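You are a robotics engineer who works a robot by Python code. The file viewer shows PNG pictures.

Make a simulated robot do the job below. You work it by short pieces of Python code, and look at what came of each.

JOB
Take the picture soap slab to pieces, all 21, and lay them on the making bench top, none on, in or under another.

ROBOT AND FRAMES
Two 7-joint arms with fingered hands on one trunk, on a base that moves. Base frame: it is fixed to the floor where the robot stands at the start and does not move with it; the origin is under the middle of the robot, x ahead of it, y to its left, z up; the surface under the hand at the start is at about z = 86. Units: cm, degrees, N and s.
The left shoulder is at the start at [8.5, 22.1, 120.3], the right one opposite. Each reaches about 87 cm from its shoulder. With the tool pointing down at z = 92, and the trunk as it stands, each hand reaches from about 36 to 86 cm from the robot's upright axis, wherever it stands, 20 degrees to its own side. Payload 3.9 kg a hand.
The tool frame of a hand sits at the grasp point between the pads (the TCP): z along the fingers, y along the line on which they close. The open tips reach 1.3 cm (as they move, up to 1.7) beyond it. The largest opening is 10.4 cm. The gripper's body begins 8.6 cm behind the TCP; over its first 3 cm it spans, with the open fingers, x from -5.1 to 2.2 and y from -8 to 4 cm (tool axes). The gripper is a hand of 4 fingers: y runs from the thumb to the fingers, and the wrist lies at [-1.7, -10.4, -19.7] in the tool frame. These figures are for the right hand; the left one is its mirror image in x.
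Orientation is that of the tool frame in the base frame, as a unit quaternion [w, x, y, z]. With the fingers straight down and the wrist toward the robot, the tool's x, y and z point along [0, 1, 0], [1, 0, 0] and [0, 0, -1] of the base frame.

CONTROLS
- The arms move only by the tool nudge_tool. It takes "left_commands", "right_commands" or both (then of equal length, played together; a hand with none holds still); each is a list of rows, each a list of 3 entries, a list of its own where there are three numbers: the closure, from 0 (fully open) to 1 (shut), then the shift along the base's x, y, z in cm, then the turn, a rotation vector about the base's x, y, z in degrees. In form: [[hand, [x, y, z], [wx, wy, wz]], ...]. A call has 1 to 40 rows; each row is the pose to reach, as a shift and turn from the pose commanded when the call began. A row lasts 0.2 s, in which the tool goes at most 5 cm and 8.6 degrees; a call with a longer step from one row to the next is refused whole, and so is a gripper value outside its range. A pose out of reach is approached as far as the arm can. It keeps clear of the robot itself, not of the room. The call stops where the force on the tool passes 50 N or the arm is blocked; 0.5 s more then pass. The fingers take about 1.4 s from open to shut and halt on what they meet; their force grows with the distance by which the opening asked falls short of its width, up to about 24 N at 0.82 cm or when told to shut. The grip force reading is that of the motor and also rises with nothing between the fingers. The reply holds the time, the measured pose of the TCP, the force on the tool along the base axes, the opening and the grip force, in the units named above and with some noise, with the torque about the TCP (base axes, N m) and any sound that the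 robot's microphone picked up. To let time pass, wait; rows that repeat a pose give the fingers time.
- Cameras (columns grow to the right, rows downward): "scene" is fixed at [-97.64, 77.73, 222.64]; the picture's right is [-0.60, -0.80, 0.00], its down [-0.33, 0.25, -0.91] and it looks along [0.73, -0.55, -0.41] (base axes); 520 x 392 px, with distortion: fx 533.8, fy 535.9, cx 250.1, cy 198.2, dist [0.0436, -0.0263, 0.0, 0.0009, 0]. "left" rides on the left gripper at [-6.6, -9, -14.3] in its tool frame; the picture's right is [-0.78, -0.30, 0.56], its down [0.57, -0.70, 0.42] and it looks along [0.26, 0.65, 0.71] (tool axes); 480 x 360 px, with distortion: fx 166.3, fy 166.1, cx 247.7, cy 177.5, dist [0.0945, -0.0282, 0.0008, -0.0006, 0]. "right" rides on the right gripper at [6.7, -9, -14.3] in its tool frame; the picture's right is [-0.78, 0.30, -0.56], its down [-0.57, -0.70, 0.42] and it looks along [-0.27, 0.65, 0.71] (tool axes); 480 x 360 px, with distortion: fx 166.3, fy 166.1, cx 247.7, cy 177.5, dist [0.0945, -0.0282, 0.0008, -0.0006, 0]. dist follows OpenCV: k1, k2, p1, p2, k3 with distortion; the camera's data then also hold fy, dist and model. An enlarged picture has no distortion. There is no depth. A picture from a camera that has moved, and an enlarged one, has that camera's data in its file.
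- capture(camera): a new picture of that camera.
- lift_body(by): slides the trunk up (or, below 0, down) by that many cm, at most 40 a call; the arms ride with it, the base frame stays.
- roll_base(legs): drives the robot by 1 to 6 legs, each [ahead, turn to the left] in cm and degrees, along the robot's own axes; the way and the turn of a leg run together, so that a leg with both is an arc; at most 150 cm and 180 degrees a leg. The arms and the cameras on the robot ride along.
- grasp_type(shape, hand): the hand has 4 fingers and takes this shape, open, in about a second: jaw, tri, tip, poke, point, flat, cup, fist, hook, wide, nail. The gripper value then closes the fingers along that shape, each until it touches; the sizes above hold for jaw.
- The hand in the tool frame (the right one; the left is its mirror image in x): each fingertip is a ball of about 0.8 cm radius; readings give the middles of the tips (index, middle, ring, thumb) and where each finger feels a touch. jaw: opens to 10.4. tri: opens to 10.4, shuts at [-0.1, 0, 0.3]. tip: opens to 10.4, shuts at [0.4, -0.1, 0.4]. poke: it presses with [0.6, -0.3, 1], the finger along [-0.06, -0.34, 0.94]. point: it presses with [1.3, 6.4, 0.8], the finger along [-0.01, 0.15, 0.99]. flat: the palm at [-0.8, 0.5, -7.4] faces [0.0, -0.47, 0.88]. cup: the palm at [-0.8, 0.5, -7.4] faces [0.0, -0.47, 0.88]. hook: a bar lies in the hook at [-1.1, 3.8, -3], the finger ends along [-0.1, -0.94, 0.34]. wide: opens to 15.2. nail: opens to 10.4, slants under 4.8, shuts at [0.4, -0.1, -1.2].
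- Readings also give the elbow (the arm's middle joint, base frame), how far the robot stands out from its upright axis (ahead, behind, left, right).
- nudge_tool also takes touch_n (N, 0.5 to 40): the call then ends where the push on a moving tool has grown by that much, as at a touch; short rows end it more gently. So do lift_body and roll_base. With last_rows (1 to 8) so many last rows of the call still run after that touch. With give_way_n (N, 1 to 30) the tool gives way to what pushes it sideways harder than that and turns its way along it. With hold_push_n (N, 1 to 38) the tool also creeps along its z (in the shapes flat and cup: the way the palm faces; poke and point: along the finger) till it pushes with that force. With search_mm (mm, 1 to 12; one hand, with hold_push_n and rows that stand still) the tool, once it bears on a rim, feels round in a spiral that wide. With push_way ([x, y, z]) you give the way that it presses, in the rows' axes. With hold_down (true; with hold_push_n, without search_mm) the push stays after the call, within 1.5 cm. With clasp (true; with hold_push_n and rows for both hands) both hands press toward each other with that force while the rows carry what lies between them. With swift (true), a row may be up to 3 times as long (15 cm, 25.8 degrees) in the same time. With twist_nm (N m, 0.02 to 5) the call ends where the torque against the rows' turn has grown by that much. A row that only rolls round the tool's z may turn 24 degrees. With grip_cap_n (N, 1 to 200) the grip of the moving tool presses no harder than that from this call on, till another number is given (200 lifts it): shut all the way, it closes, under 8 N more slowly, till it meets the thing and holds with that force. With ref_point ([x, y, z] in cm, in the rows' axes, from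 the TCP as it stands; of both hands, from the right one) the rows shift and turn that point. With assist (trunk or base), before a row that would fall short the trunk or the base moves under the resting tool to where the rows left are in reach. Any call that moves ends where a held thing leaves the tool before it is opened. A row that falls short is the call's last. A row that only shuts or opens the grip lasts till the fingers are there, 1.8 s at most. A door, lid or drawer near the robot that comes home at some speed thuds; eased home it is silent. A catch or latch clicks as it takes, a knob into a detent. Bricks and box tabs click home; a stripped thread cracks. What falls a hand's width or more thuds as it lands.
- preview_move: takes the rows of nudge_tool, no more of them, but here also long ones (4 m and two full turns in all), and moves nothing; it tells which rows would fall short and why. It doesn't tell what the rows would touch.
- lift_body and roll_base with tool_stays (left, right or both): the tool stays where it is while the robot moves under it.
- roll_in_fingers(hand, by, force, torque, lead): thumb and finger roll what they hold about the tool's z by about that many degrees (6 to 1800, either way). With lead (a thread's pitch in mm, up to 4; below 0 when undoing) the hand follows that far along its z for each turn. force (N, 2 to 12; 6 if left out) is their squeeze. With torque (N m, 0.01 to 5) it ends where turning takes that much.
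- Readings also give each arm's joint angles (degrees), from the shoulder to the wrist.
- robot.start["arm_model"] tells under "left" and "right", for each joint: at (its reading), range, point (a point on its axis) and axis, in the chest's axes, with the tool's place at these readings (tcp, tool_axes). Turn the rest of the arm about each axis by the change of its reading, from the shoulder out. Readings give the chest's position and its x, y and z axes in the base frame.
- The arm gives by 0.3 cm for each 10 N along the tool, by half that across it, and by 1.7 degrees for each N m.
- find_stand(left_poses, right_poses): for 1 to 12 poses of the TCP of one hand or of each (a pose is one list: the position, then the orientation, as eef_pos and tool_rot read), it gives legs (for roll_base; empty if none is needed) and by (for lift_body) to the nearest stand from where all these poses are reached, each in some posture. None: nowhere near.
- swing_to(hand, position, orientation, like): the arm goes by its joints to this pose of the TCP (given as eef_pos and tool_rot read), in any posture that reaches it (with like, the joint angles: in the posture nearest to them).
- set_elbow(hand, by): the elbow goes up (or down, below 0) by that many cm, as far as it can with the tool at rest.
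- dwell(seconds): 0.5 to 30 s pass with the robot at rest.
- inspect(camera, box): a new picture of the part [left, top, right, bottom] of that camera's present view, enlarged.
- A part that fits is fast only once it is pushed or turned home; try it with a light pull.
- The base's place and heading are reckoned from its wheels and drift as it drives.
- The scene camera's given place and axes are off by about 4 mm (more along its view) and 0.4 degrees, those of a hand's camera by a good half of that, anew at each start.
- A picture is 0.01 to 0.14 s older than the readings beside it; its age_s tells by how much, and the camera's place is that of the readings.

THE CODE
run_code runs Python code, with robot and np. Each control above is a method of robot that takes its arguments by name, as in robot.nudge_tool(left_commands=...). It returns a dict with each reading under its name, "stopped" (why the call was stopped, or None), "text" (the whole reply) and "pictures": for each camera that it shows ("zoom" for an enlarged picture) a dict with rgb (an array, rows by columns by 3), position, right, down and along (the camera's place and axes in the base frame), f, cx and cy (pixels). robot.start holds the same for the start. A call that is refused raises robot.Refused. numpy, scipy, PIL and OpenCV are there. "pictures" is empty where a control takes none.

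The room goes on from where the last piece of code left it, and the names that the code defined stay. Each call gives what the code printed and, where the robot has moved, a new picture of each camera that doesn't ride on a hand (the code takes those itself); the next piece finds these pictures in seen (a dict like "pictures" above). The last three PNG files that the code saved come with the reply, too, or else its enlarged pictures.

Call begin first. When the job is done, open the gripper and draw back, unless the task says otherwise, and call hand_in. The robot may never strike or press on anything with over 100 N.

Request:
begin()

```text
The code runs in /workdir/runs/start0.
t: 0.0
left_eef_pos: [57.25, 20.4, 114.5]
left_tool_rot: [0.0, 0.706, 0.708, -0.001]
left_ft_force: [0.0, 0.0, -1.1]
left_ft_torque: [-0.03, 0.02, 0.03]
left_grip_width: 10.36
left_grip_force: 0.0
left_shape: jaw
left_fingertips: [[-1.19, 5.88, 0.33], [1.11, 6.03, 0.33], [3.45, 6.01, -0.01], [0.0, -6.03, 0.11]]
left_joint angles: [45.5, 39.2, -12.0, 119.6, 40.2, -113.4, 40.6]
left_elbow: [30.0, 36.92, 106.96]
right_eef_pos: [55.15, -25.01, 114.68]
right_tool_rot: [0.001, 0.707, 0.708, 0.0]
right_ft_force: [0.3, 0.5, -0.5]
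right_ft_torque: [0.02, -0.03, 0.03]
right_grip_width: 10.36
right_grip_force: 0.1
right_shape: jaw
right_fingertips: [[1.22, 5.89, 0.29], [-1.09, 5.96, 0.41], [-3.44, 5.89, -0.02], [0.01, -5.95, 0.0]]
right_joint angles: [59.9, 87.0, -34.9, 105.7, -98.9, 78.2, -144.9]
right_elbow: [19.82, -48.57, 124.89]
trunk travel left (down, up): [-65.0, 29.0]
robot x, y, heading: [-0.0, 0.32, -0.3]
stands out: [64.8, 23.5, 44.5, 55.1]
chest position: [-0.01, -0.05, 119.76]
chest axes: [[1.0, 0.0, -0.0002], [0.0, 1.0, 0.0], [0.0002, 0.0, 1.0]]
at 0 s; pictures: scene
```

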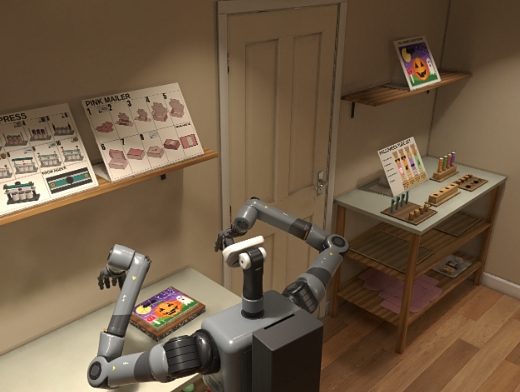

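```python
from PIL import Image
import cv2
def sv(p,name,s=1):
    im=Image.fromarray(p['rgb'])
    if s!=1: im=im.resize((int(im.width*s),int(im.height*s)),Image.LANCZOS)
    im.save(name)
r=robot.inspect(camera='scene',box=[110,260,230,350])
print(r['text']); print(r['pictures'].keys())
sv(r['pictures']['zoom'],'a.png')
l=robot.capture(camera='left'); print(l['text']);sv(l['pictures']['left'],'l.png',2)
rr=robot.capture(camera='right'); sv(rr['pictures']['right'],'r.png',2)
print({k:v for k,v in l['pictures']['left'].items() if k!='rgb'})
print(robot.start.keys())
```

```text
4.35 times; it has an f, cx and cy of its own
dict_keys(['zoom'])
taken
{'position': array([ 48.1 ,  13.77, 128.87]), 'right': array([-0.2947, -0.7764, -0.557 ]), 'down': array([-0.7023,  0.5714, -0.4248]), 'along': array([ 0.648 ,  0.2659, -0.7137]), 'f': 166.3, 'cx': 247.7, 'cy': 177.5, 'fy': 166.1, 'dist': array([ 0.0945, -0.0282,  0.0008, -0.0006,  0.    ]), 'model': 'radial', 'age_s': 0.124}
dict_keys(['stopped', 'text', 't', 'left_eef_pos', 'left_tool_rot', 'left_ft_force', 'left_ft_torque', 'left_grip_width', 'left_grip_force', 'left_shape', 'left_fingertips', 'left_joint angles', 'left_elbow', 'right_eef_pos', 'right_tool_rot', 'right_ft_force', 'right_ft_torque', 'right_grip_width', 'right_grip_force', 'right_shape', 'right_fingertips', 'right_joint angles', 'right_elbow', 'trunk travel left (down, up)', 'robot x, y, heading', 'stands out', 'chest position', 'chest axes', 'pictures', 'arm_model'])
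at 0 s; pictures: a.png, l.png, r.png
```

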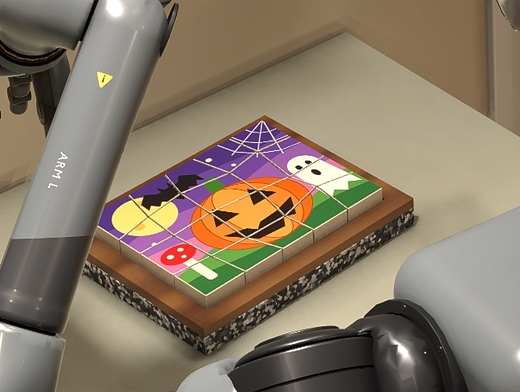

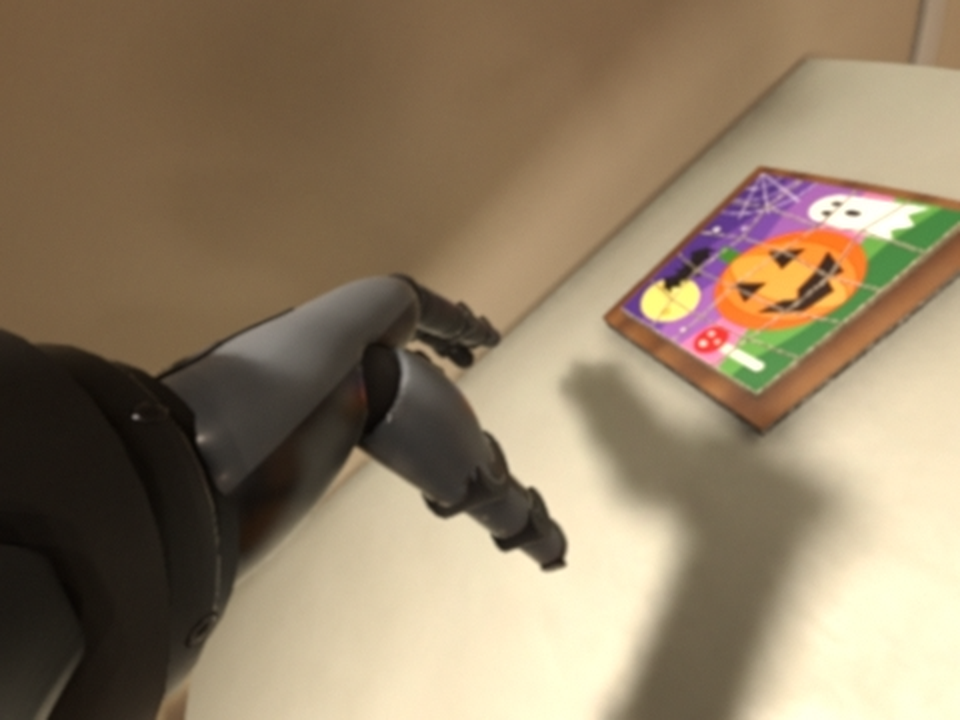

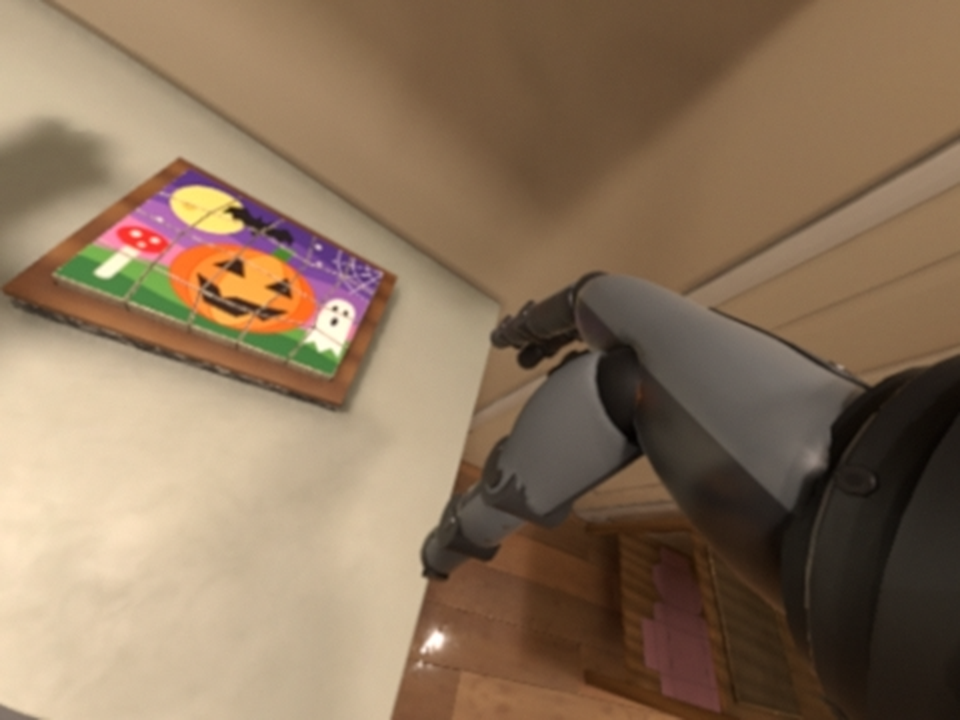

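```python
r=robot.inspect(camera='scene',box=[128,280,208,340]); sv(r['pictures']['zoom'],'a.png',2); Z0=r['pictures']['zoom']
print({k:v for k,v in Z0.items() if k!='rgb'},Z0['rgb'].shape)
r=robot.inspect(camera='left',box=[290,70,480,220]); sv(r['pictures']['zoom'],'l.png',2); ZL=r['pictures']['zoom']
r=robot.inspect(camera='right',box=[0,65,205,215]); sv(r['pictures']['zoom'],'r.png',2); ZR=r['pictures']['zoom']
print({k:v for k,v in ZL.items() if k!='rgb'},ZL['rgb'].shape)
```

```text
{'position': array([-97.64,  77.73, 222.64]), 'right': array([-0.6021, -0.7984,  0.    ]), 'down': array([-0.3302,  0.249 , -0.9105]), 'along': array([ 0.727 , -0.5482, -0.4135]), 'f': 3477.1, 'cx': 793.4, 'cy': -527.6, 'age_s': 0.107} (392, 520, 3)
{'position': array([ 48.1 ,  13.77, 128.87]), 'right': array([-0.2947, -0.7764, -0.557 ]), 'down': array([-0.7023,  0.5714, -0.4248]), 'along': array([ 0.648 ,  0.2659, -0.7137]), 'f': 408.1, 'cx': -76.3, 'cy': 255.1, 'age_s': 0.124} (358, 480, 3)
at 0 s; pictures: a.png, l.png, r.png
```

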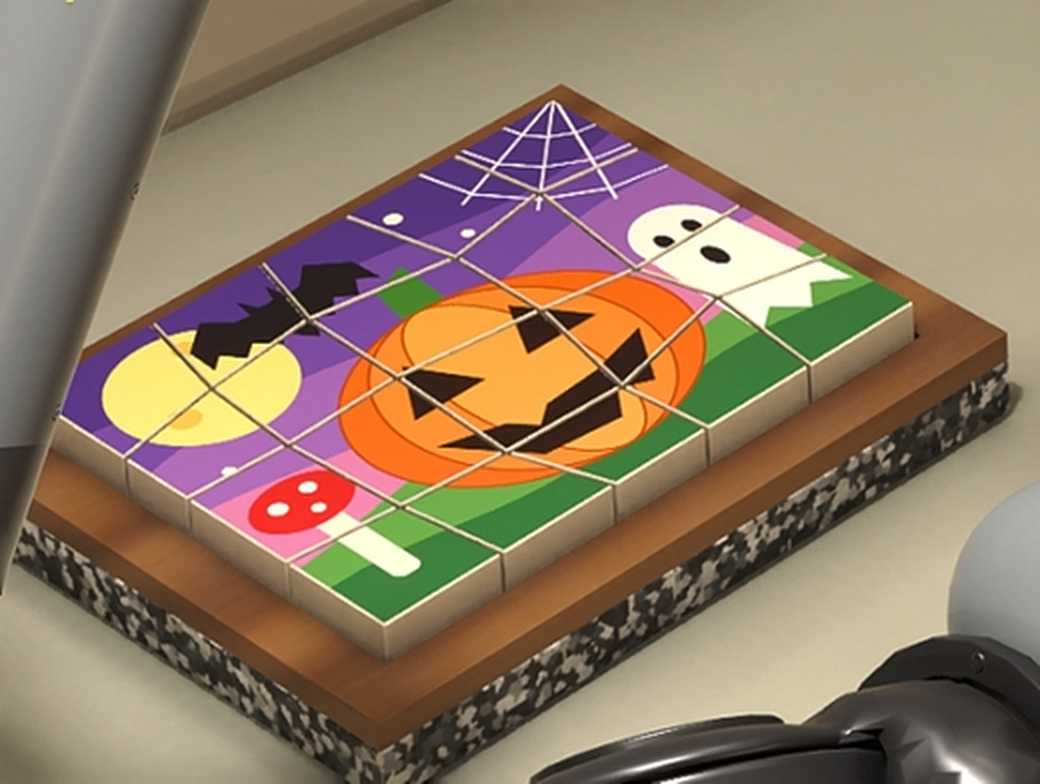

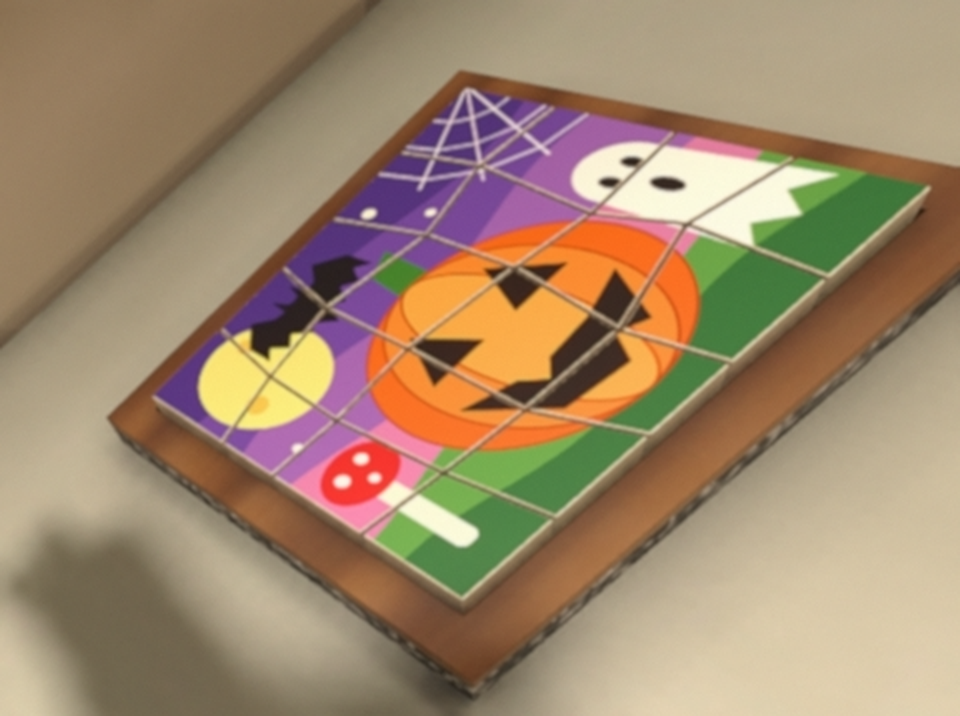

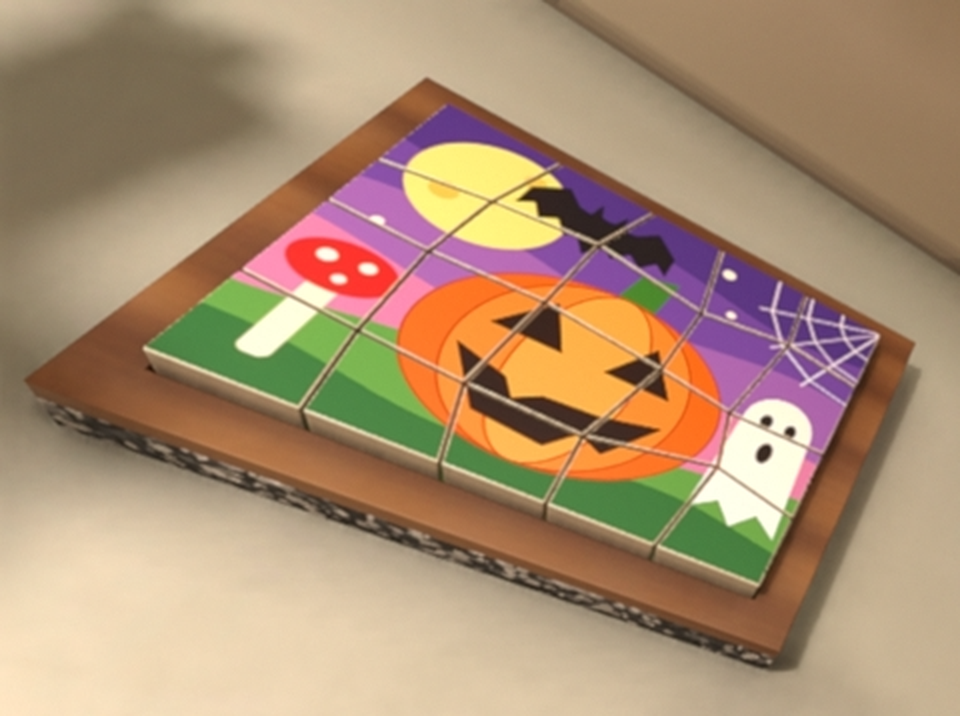

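```python
def ray(p,u,v):
    fy=p.get('fy',p['f'])
    x=(u-p['cx'])/p['f']; y=(v-p['cy'])/fy
    if 'dist' in p and p['dist'] is not None:
        K=np.array([[p['f'],0,p['cx']],[0,fy,p['cy']],[0,0,1.]])
        x,y=cv2.undistortPointsIter(np.array([[[u,v]]],float),K,np.array(p['dist'],float),None,None,(3,100,1e-9))[0,0]
    d=np.array(p['along'])+x*np.array(p['right'])+y*np.array(p['down'])
    return np.array(p['position'],float),d/np.linalg.norm(d)
def tri(obs):
    A=np.zeros((3,3));b=np.zeros(3);R=[]
    for p,u,v in obs:
        o,d=ray(p,u,v);M=np.eye(3)-np.outer(d,d);A+=M;b+=M@o;R.append((o,M))
    X=np.linalg.solve(A,b)
    return X,[round(float(np.linalg.norm(M@(X-o))),2) for o,M in R]
def onz(p,u,v,z):
    o,d=ray(p,u,v);return o+d*(z-o[2])/d[2]
def proj(p,X):
    X=np.asarray(X,float)-np.array(p['position'])
    z=X@np.array(p['along']);x=X@np.array(p['right'])/z;y=X@np.array(p['down'])/z
    if 'dist' in p and p['dist'] is not None:
        k1,k2,p1,p2,k3=p['dist'];r2=x*x+y*y;c=1+k1*r2+k2*r2*r2+k3*r2**3
        x,y=x*c+2*p1*x*y+p2*(r2+2*x*x),y*c+p1*(r2+2*y*y)+2*p2*x*y
    return np.stack([p['f']*x+p['cx'],p.get('fy',p['f'])*y+p['cy']],-1)
def h(p,u,v): return (p,u/2-.25,v/2-.25)
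for n,o in dict(mush=[h(Z0,385,624),h(ZL,463,599),h(ZR,144,349)],ghost=[h(Z0,912,303),h(ZL,929,187),h(ZR,757,583)],web=[h(Z0,555,99),h(ZL,467,88),h(ZR,879,335)],moon=[h(ZL,153,398),h(ZR,447,105)],
  fm=[h(Z0,378,722),h(ZL,474,680),h(ZR,24,381)],fw=[h(Z0,560,85),h(ZL,460,70),h(ZR,914,343)],fmoon=[h(ZL,108,417),h(ZR,427,77)],fg=[h(Z0,1007,333),h(ZR,780,653)]).items():
    print(n,tri(o),tri(o[-2:]))
def top(p,z,x0,x1,y0,y1,s=30):
    # image: up = +x, left = +y
    xs=x1-(np.arange(int((x1-x0)*s))+.5)/s; ys=y1-(np.arange(int((y1-y0)*s))+.5)/s
    X,Y=np.meshgrid(xs,ys,indexing='ij')
    uv=proj(p,np.stack([X,Y,np.full_like(X,z)],-1)).astype(np.float32)
    return cv2.remap(p['rgb'],uv[...,0],uv[...,1],cv2.INTER_CUBIC)
```

```text
mush (array([58.92897204,  5.31960014, 91.087063  ]), [0.52, 0.43, 0.2]) (array([59.09695743,  5.55301837, 91.12002678]), [0.2, 0.2])
ghost (array([ 63.63899185, -15.8313852 ,  90.73580147]), [0.73, 0.45, 0.41]) (array([ 63.76890153, -15.43215002,  90.90522446]), [0.18, 0.18])
web (array([ 80.21149122, -12.15054397,  91.12614565]), [0.73, 0.55, 0.21]) (array([ 80.69078478, -11.88324548,  90.81658358]), [0.11, 0.11])
moon (array([75.87854227,  9.24733222, 90.98284016]), [0.07, 0.07]) (array([75.87854227,  9.24733222, 90.98284016]), [0.07, 0.07])
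fm (array([56.48018383,  6.91474601, 89.81503242]), [0.49, 0.42, 0.23]) (array([56.61708905,  7.10361899, 89.95552909]), [0.22, 0.22])
fw (array([ 82.68711806, -13.69719698,  89.74719718]), [0.68, 0.52, 0.19]) (array([ 83.14256786, -13.46207781,  89.46230414]), [0.13, 0.13])
fmoon (array([77.39630845, 11.59460572, 89.90554951]), [0.05, 0.05]) (array([77.39630845, 11.59460572, 89.90554951]), [0.05, 0.05])
fg (array([ 61.40937438, -18.38977198,  89.88799812]), [0.4, 0.4]) (array([ 61.40937438, -18.38977198,  89.88799812]), [0.4, 0.4])
at 0 s; pictures: none, as the robot has not moved
```

```python
a=top(ZR,91,54,85,-20,13,30);b=top(Z0,91,54,85,-20,13,30)
Image.fromarray(a).save('a.png');Image.fromarray(b).save('b.png')
S=robot.capture(camera='scene')['pictures']['scene']
def grid(im,x0,x1,y0,y1,s,step=10):
    im=im.copy()
    for x in range(int(np.ceil(x0/step)*step),int(x1)+1,step):
        v=int((x1-x)*s);cv2.line(im,(0,v),(im.shape[1],v),(0,255,255),1);cv2.putText(im,str(x),(2,v-2),0,.45,(0,0,255),1)
    for y in range(int(np.ceil(y0/step)*step),int(y1)+1,step):
        u=int((y1-y)*s);cv2.line(im,(u,0),(u,im.shape[0]),(0,255,255),1);cv2.putText(im,str(y),(u+2,12),0,.45,(0,0,255),1)
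    return im
L=l['pictures']['left'];R=rr['pictures']['right']
ims=[grid(top(p,86,20,110,-50,100,5),20,110,-50,100,5) for p in (S,L,R)]
Image.fromarray(np.vstack(ims)).save('c.png')
```

```text
at 0 s; pictures: a.png, b.png, c.png
```

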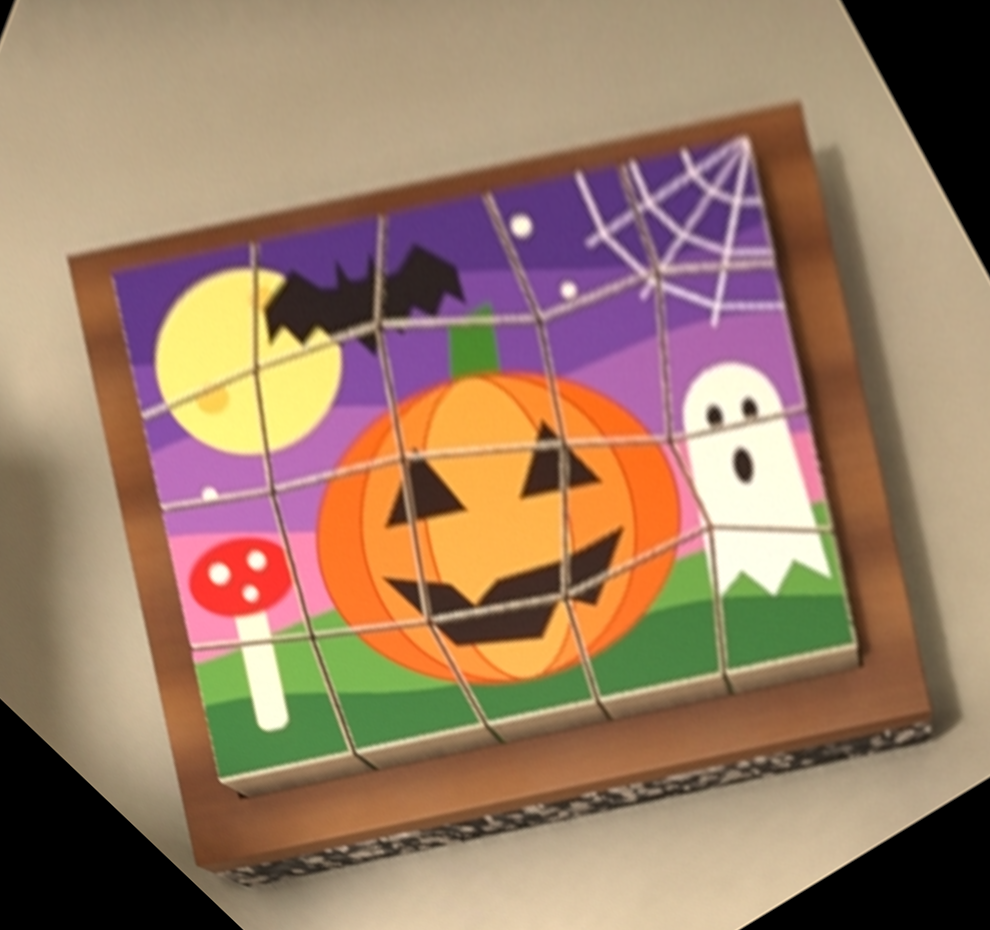

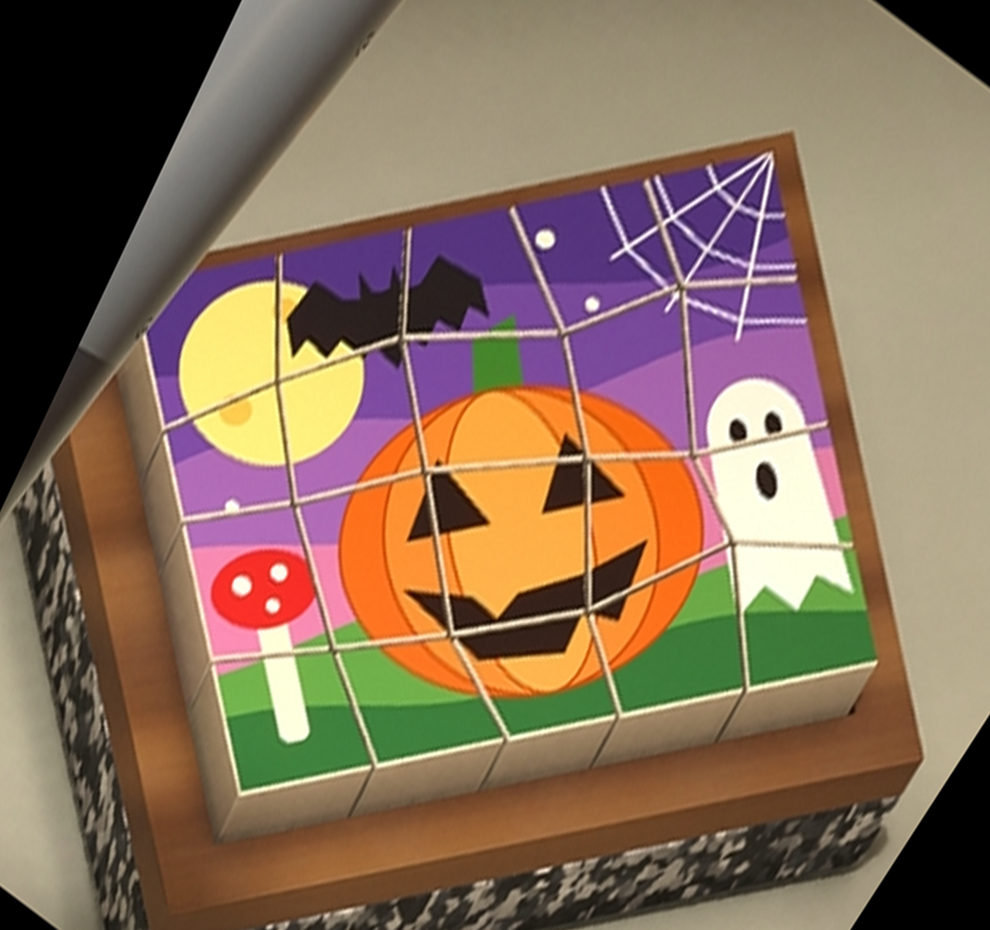

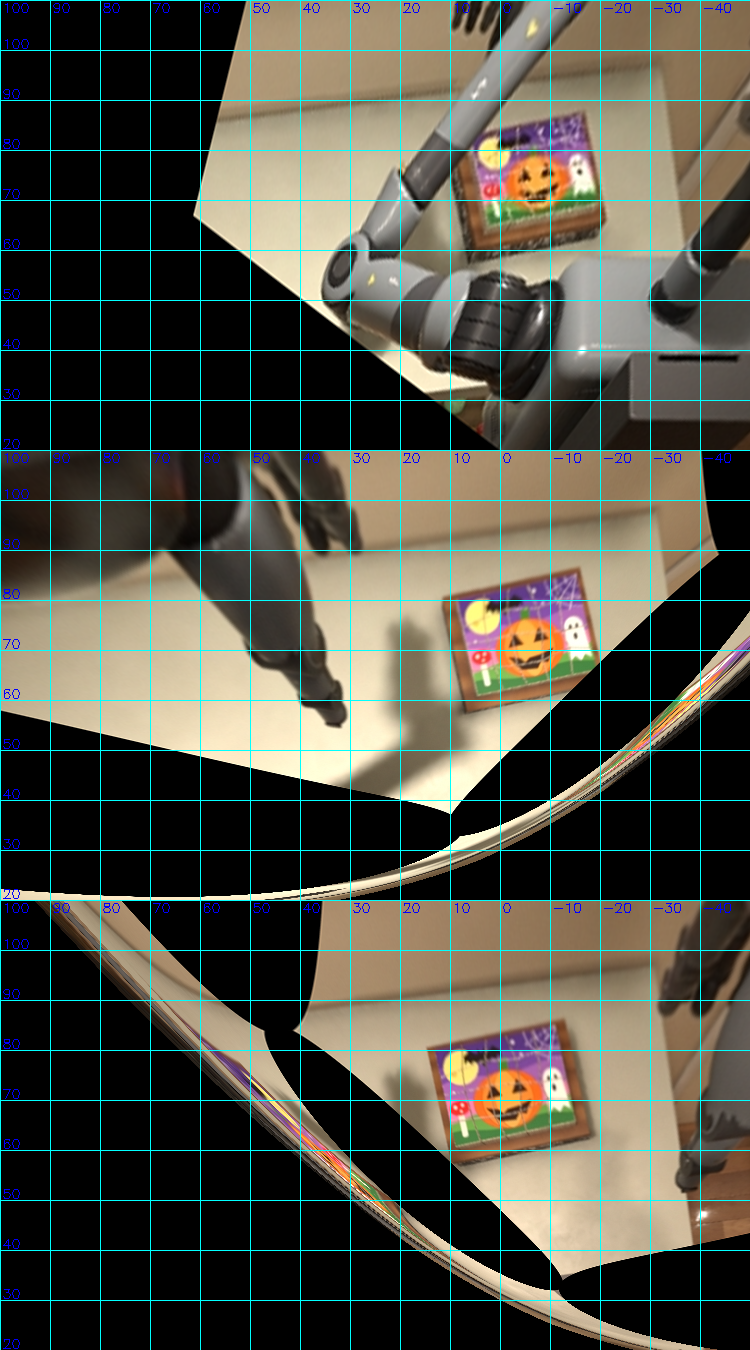

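```python
r=robot.inspect(camera='scene',box=[380,30,460,95]); sv(r['pictures']['zoom'],'a.png',2)
r=robot.inspect(camera='right',box=[0,115,80,175]); sv(r['pictures']['zoom'],'b.png',2)
r=robot.inspect(camera='right',box=[120,150,200,210]); sv(r['pictures']['zoom'],'c.png',2)
```

```text
at 0 s; pictures: a.png, b.png, c.png
```

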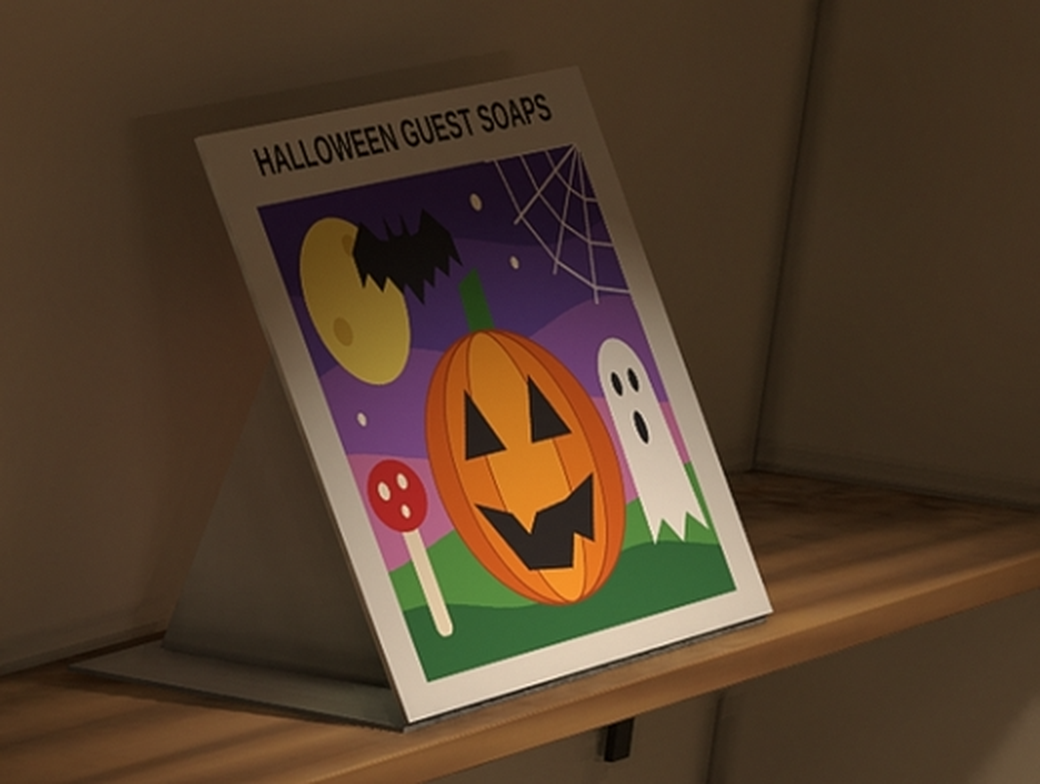

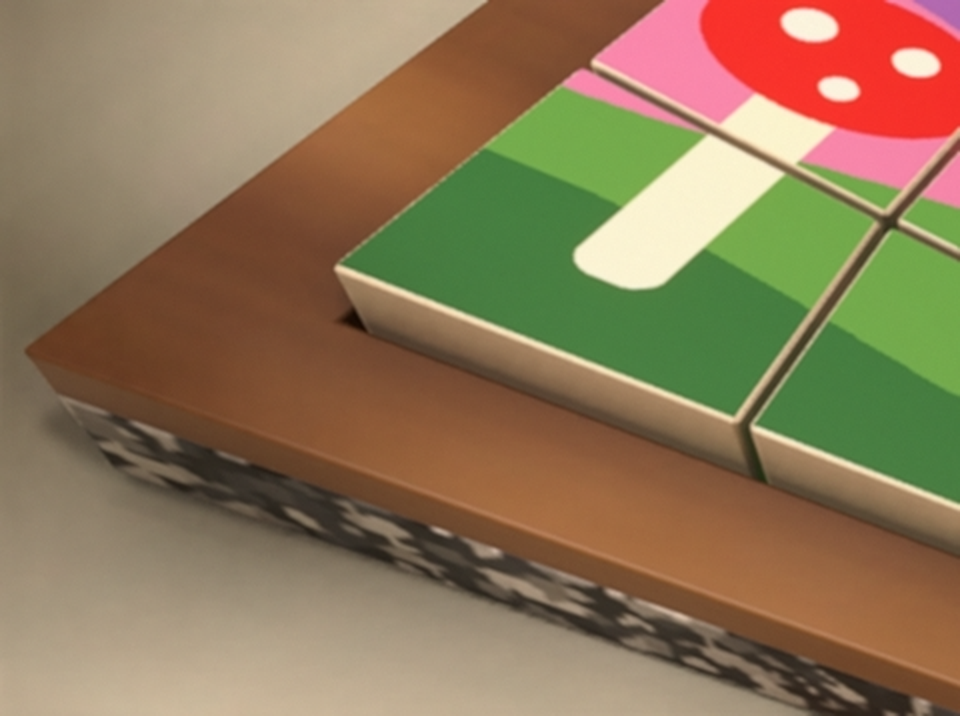

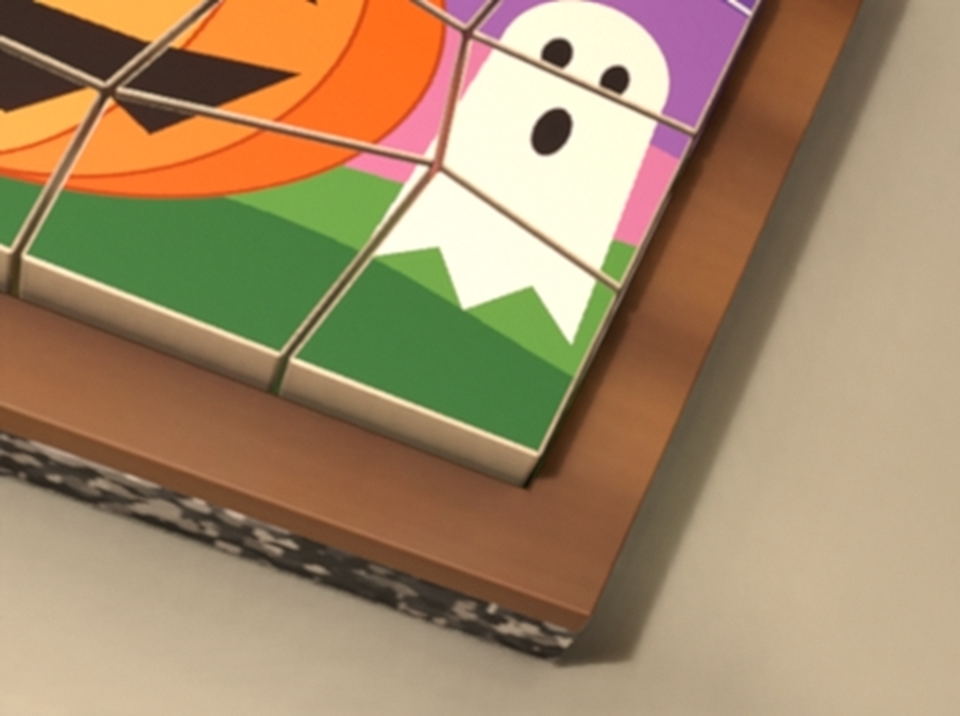

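```python
import time
r=robot.grasp_type(shape='nail',hand='left'); print(r['text'])
r=robot.nudge_tool(left_commands=[[0.5,[0,0,0],[0,0,0]]]*3); print(r['text']); print(r['pictures'].keys())
l=robot.capture(camera='left');sv(l['pictures']['left'],'l.png',2)
r=robot.inspect(camera='left',box=[200,150,340,290]); sv(r['pictures']['zoom'],'a.png',2)
r=robot.inspect(camera='scene',box=[85,240,155,310]); sv(r['pictures']['zoom'],'b.png',2)
```

```text
t: 0.9
left_eef_pos: [57.24, 20.39, 114.5]
left_tool_rot: [0.0, 0.706, 0.708, -0.001]
left_ft_force: [-0.2, -0.5, -0.1]
left_ft_torque: [0.01, 0.02, -0.02]
left_grip_width: 9.8
left_grip_force: 0.0
left_shape: nail
left_fingertips: [[-1.24, 5.85, 0.35], [1.17, -0.41, -4.1], [3.0, -0.79, -4.9], [0.0, -6.03, 0.11]]
left_joint angles: [45.5, 39.2, -12.0, 119.6, 40.2, -113.4, 40.6]
left_elbow: [30.0, 36.92, 106.96]
right_eef_pos: [55.14, -25.0, 114.68]
right_tool_rot: [0.001, 0.707, 0.708, 0.0]
right_ft_force: [0.4, -0.1, -0.9]
right_ft_torque: [-0.02, 0.03, 0.01]
right_grip_width: 10.36
right_grip_force: 0.1
right_shape: jaw
right_fingertips: [[1.22, 5.89, 0.29], [-1.09, 5.96, 0.41], [-3.44, 5.89, -0.02], [0.01, -5.95, 0.0]]
right_joint angles: [59.9, 87.0, -34.9, 105.7, -98.9, 78.2, -144.9]
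right_elbow: [19.82, -48.57, 124.89]
trunk travel left (down, up): [-65.0, 29.0]
robot x, y, heading: [-0.0, 0.32, -0.3]
stands out: [63.8, 23.5, 44.5, 55.1]
chest position: [-0.01, -0.05, 119.76]
chest axes: [[1.0, 0.0, -0.0001], [0.0, 1.0, 0.0001], [0.0001, -0.0001, 1.0]]
t: 2.6
left_eef_pos: [57.25, 20.39, 114.5]
left_tool_rot: [0.0, 0.706, 0.708, -0.001]
left_ft_force: [-0.4, 0.0, 0.0]
left_mean force: [0.05, -0.05, 0.09]
left_ft_torque: [0.05, -0.02, 0.0]
left_grip_width: 5.23
left_grip_force: 0.1
left_shape: nail
left_fingertips: [[-1.0, 3.09, -0.94], [1.09, -0.42, -4.6], [3.03, -0.69, -5.39], [-0.07, -3.31, -0.98]]
left_joint angles: [45.5, 39.2, -12.0, 119.6, 40.2, -113.4, 40.6]
left_elbow: [30.0, 36.92, 106.96]
right_eef_pos: [55.15, -25.01, 114.68]
right_tool_rot: [0.001, 0.707, 0.708, 0.0]
right_ft_force: [0.5, -0.7, -0.4]
right_mean force: [-0.23, -0.05, -0.12]
right_ft_torque: [-0.02, -0.01, -0.05]
right_grip_width: 10.36
right_grip_force: 0.2
right_shape: jaw
right_fingertips: [[1.22, 5.89, 0.29], [-1.09, 5.96, 0.41], [-3.44, 5.89, -0.02], [0.01, -5.95, 0.0]]
right_joint angles: [59.9, 87.0, -34.9, 105.7, -98.9, 78.2, -144.9]
right_elbow: [19.82, -48.57, 124.89]
left joints allow a turn about the tool's z of: [170.0, -150.0]
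trunk travel left (down, up): [-65.0, 29.0]
robot x, y, heading: [-0.0, 0.32, -0.3]
stands out: [63.9, 23.5, 44.5, 55.1]
chest position: [-0.01, -0.05, 119.76]
chest axes: [[1.0, 0.0, -0.0002], [0.0, 1.0, 0.0], [0.0002, 0.0, 1.0]]
dict_keys([])
at 3 s; pictures: scene, l.png, a.png, b.png
```

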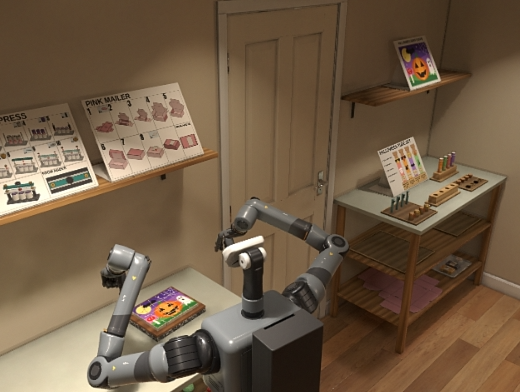

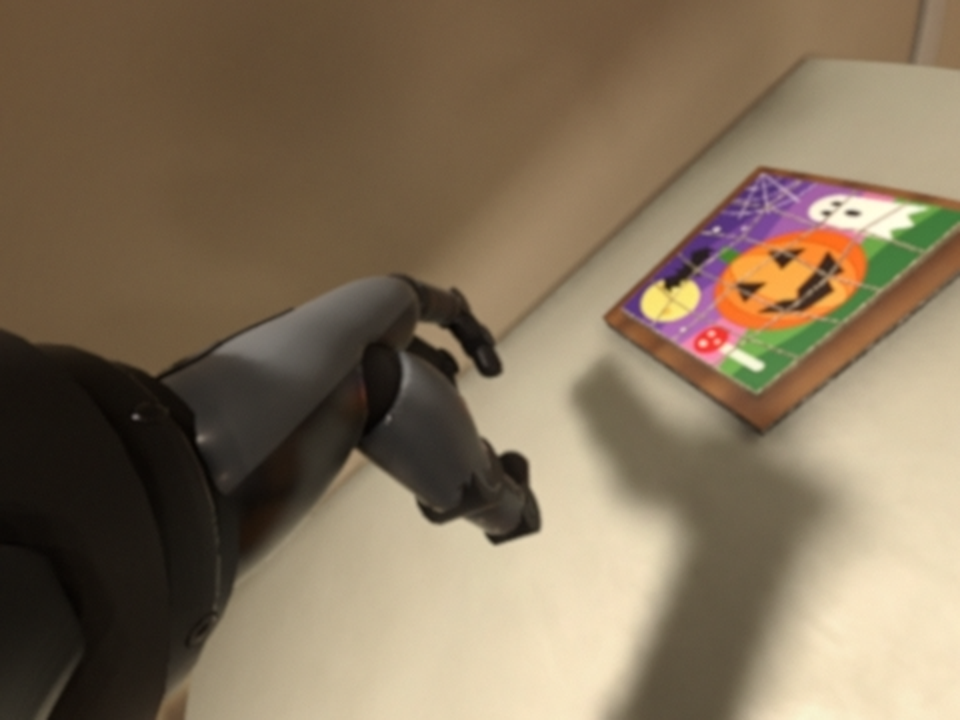

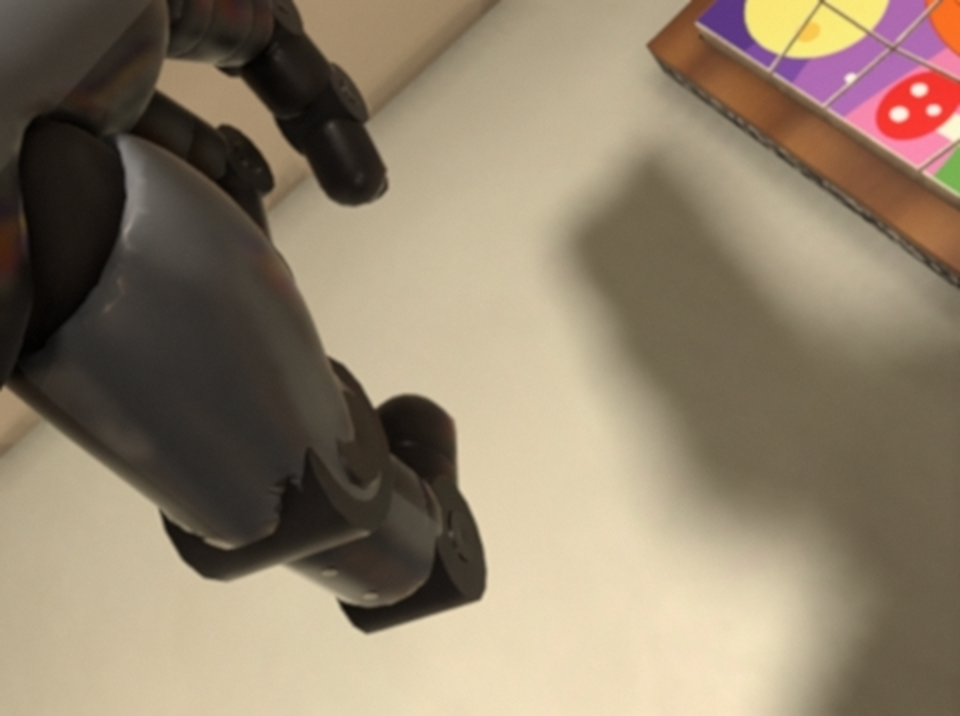

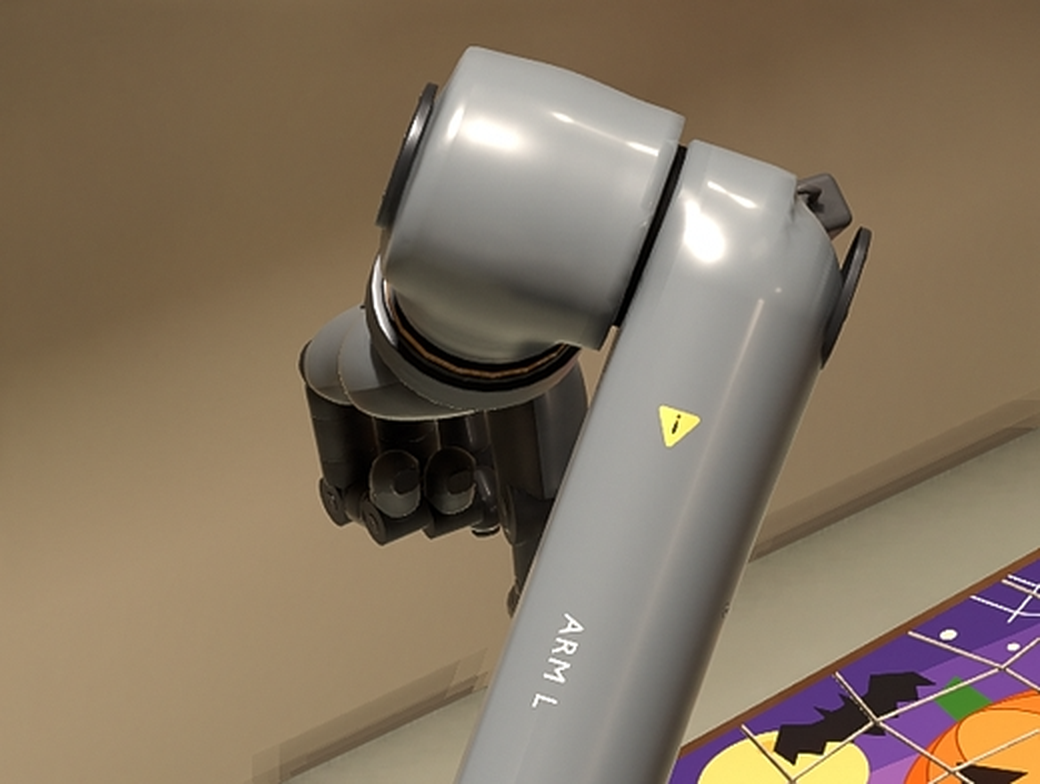

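```python
from scipy.spatial.transform import Rotation as Rot
ST={'r':r if 'left_eef_pos' in r else None}
G={'left':0.5,'right':0.0}
def upd(r):
    if 'left_eef_pos' in r: ST['r']=r
    return r
upd(robot.dwell(seconds=0.5))
def pos(hd): return np.array(ST['r'][hd+'_eef_pos'],float)
def rot(hd):
    q=ST['r'][hd+'_tool_rot'];return Rot.from_quat([q[1],q[2],q[3],q[0]])
def q4(R):
    q=R.as_quat();return [float(q[3]),float(q[0]),float(q[1]),float(q[2])]
R0=Rot.from_matrix(np.array([[0,1,0],[1,0,0],[0,0,-1.]]).T)
def Rz(a): return Rot.from_euler('z',a,degrees=True)
def down(a): return Rz(a)*R0
def tips(hd): return pos(hd)+rot(hd).apply(np.array(ST['r'][hd+'_fingertips']))
def brief(hd,r=None):
    r=r or ST['r']
    ex={k:v for k,v in r.items() if k.startswith(hd) and ('touch' in k or 'mean' in k)}
    print(hd,'pos',r[hd+'_eef_pos'],'F',r[hd+'_ft_force'],'w',r[hd+'_grip_width'],'gf',r[hd+'_grip_force'],ex,'stop',r['stopped'], {k:v for k,v in r.items() if 'sound' in k or 'heard' in k})
def mkrows(hd,p=None,R=None,g=None,step=4.0,astep=7.5,hold=0,gramp=False):
    d=np.zeros(3) if p is None else np.array(p,float)-pos(hd)
    w=np.zeros(3) if R is None else (R*rot(hd).inv()).as_rotvec(degrees=True)
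    n=max(1,int(np.ceil(np.linalg.norm(d)/step)),int(np.ceil(np.linalg.norm(w)/astep)))
    g0=G[hd]; g=g0 if g is None else g
    rows=[[float(g0+(g-g0)*(i+1)/n) if gramp else float(g),(d*(i+1)/n).tolist(),(w*(i+1)/n).tolist()] for i in range(n)]
    return rows+[rows[-1]]*hold
def nud(hd,rows,**kw):
    r=upd(robot.nudge_tool(**{hd+'_commands':rows},**kw));G[hd]=rows[-1][0];return r
def go(hd,p=None,R=None,g=None,step=4.0,astep=7.5,hold=0,quiet=False,gramp=False,**kw):
    r=nud(hd,mkrows(hd,p,R,g,step,astep,hold,gramp),**kw)
    if not quiet or r['stopped']: brief(hd)
    return r
def rel(hd,d,g=None,step=4.0,hold=0,quiet=False,**kw):
    return go(hd,pos(hd)+np.array(d,float),None,g,step,hold=hold,quiet=quiet,**kw)
def cam(c): return robot.capture(camera=c)['pictures'][c]
def zoom(c,X,half,name=None,s=2):
    p=cam(c);u,v=proj(p,X);H,W=p['rgb'].shape[:2];hv=half*H/W
    u=min(max(u,half),W-half);v=min(max(v,hv),H-hv)
    z=robot.inspect(camera=c,box=[int(u-half),int(v-hv),int(u+half),int(v+hv)])['pictures']['zoom']
    if name: sv(z,name,s)
    return z
go('left',[66,0,100],down(0))
NT={}
for sh in ['tip','nail']:
    upd(robot.grasp_type(shape=sh,hand='left'));G['left']=0
    NT[sh]=[]
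    for g in [0.2,0.3,0.4,0.5,0.6,0.7,0.8,0.9,1.0]:
        r=go('left',g=g,hold=1,quiet=True)
        print(sh,g,r['left_grip_width'],r['left_fingertips']);NT[sh].append((g,r['left_grip_width'],r['left_fingertips']))
        if g==0.6: zoom('right',pos('left')+[0,0,2],45,sh+'.png')
```

```text
left pos [66.09, 0.16, 100.02] F [-0.1, 0.0, 0.7] w 5.23 gf 0.1 {} stop None {}
tip 0.2 8.59 [[-1.11, 4.82, 0.53], [1.1, -0.45, -4.57], [3.03, -0.69, -5.39], [0.05, -4.87, 0.29]]
tip 0.3 7.27 [[-1.05, 4.24, 0.39], [1.05, -0.3, -4.57], [3.03, -0.69, -5.39], [-0.01, -4.49, 0.27]]
tip 0.4 6.19 [[-1.02, 3.78, 0.35], [1.05, -0.3, -4.57], [3.03, -0.69, -5.39], [-0.01, -3.87, 0.35]]
tip 0.5 5.12 [[-0.97, 3.25, 0.36], [1.07, -0.45, -4.45], [3.03, -0.69, -5.39], [-0.01, -3.45, 0.32]]
tip 0.6 4.0 [[-0.84, 2.78, 0.37], [1.16, -0.4, -4.52], [3.03, -0.69, -5.39], [-0.06, -2.94, 0.25]]
tip 0.7 3.04 [[-0.95, 2.15, 0.41], [1.13, -0.34, -4.54], [3.03, -0.69, -5.39], [0.0, -2.37, 0.25]]
tip 0.8 2.05 [[-0.73, 1.71, 0.44], [1.15, -0.19, -4.59], [3.03, -0.69, -5.39], [-0.02, -1.77, 0.21]]
tip 0.9 1.07 [[-0.83, 1.16, 0.37], [1.09, -0.45, -4.59], [3.03, -0.69, -5.39], [0.04, -1.37, 0.26]]
tip 1.0 0.0 [[-0.66, -0.62, -0.25], [1.04, -0.26, -4.89], [2.99, -0.73, -5.91], [0.4, 0.52, -0.14]]
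nail 0.2 8.04 [[-1.13, 4.81, 0.46], [1.14, -0.45, -4.65], [3.05, -0.68, -5.36], [0.01, -4.89, 0.29]]
nail 0.3 7.32 [[-1.15, 4.34, 0.42], [1.07, -0.42, -4.51], [3.01, -0.67, -5.36], [-0.04, -4.4, 0.31]]
nail 0.4 6.47 [[-0.97, 2.97, -0.19], [1.14, -0.37, -4.95], [2.95, -0.68, -5.85], [-0.04, -3.07, -0.16]]
nail 0.5 5.24 [[-0.99, 3.17, -0.9], [1.06, -0.42, -4.5], [2.98, -0.68, -5.27], [-0.07, -3.47, -0.96]]
nail 0.6 4.1 [[-1.02, 2.79, -1.1], [1.1, -0.39, -4.5], [2.97, -0.67, -5.41], [-0.04, -2.92, -1.36]]
nail 0.7 3.1 [[-0.87, 2.2, -1.19], [1.1, -0.31, -4.54], [2.97, -0.67, -5.41], [-0.06, -2.33, -1.31]]
nail 0.8 1.96 [[-0.91, 1.68, -1.02], [1.13, -0.43, -4.55], [2.97, -0.67, -5.41], [-0.1, -1.81, -1.29]]
nail 0.9 0.89 [[-0.79, 1.16, -1.17], [1.13, -0.43, -4.55], [2.97, -0.67, -5.41], [-0.05, -1.27, -1.33]]
nail 1.0 0.0 [[-0.69, 0.2, -1.26], [1.17, -0.45, -4.8], [3.01, -0.68, -5.65], [0.06, -0.37, -1.58]]
at 29 s; pictures: scene, tip.png, nail.png
```

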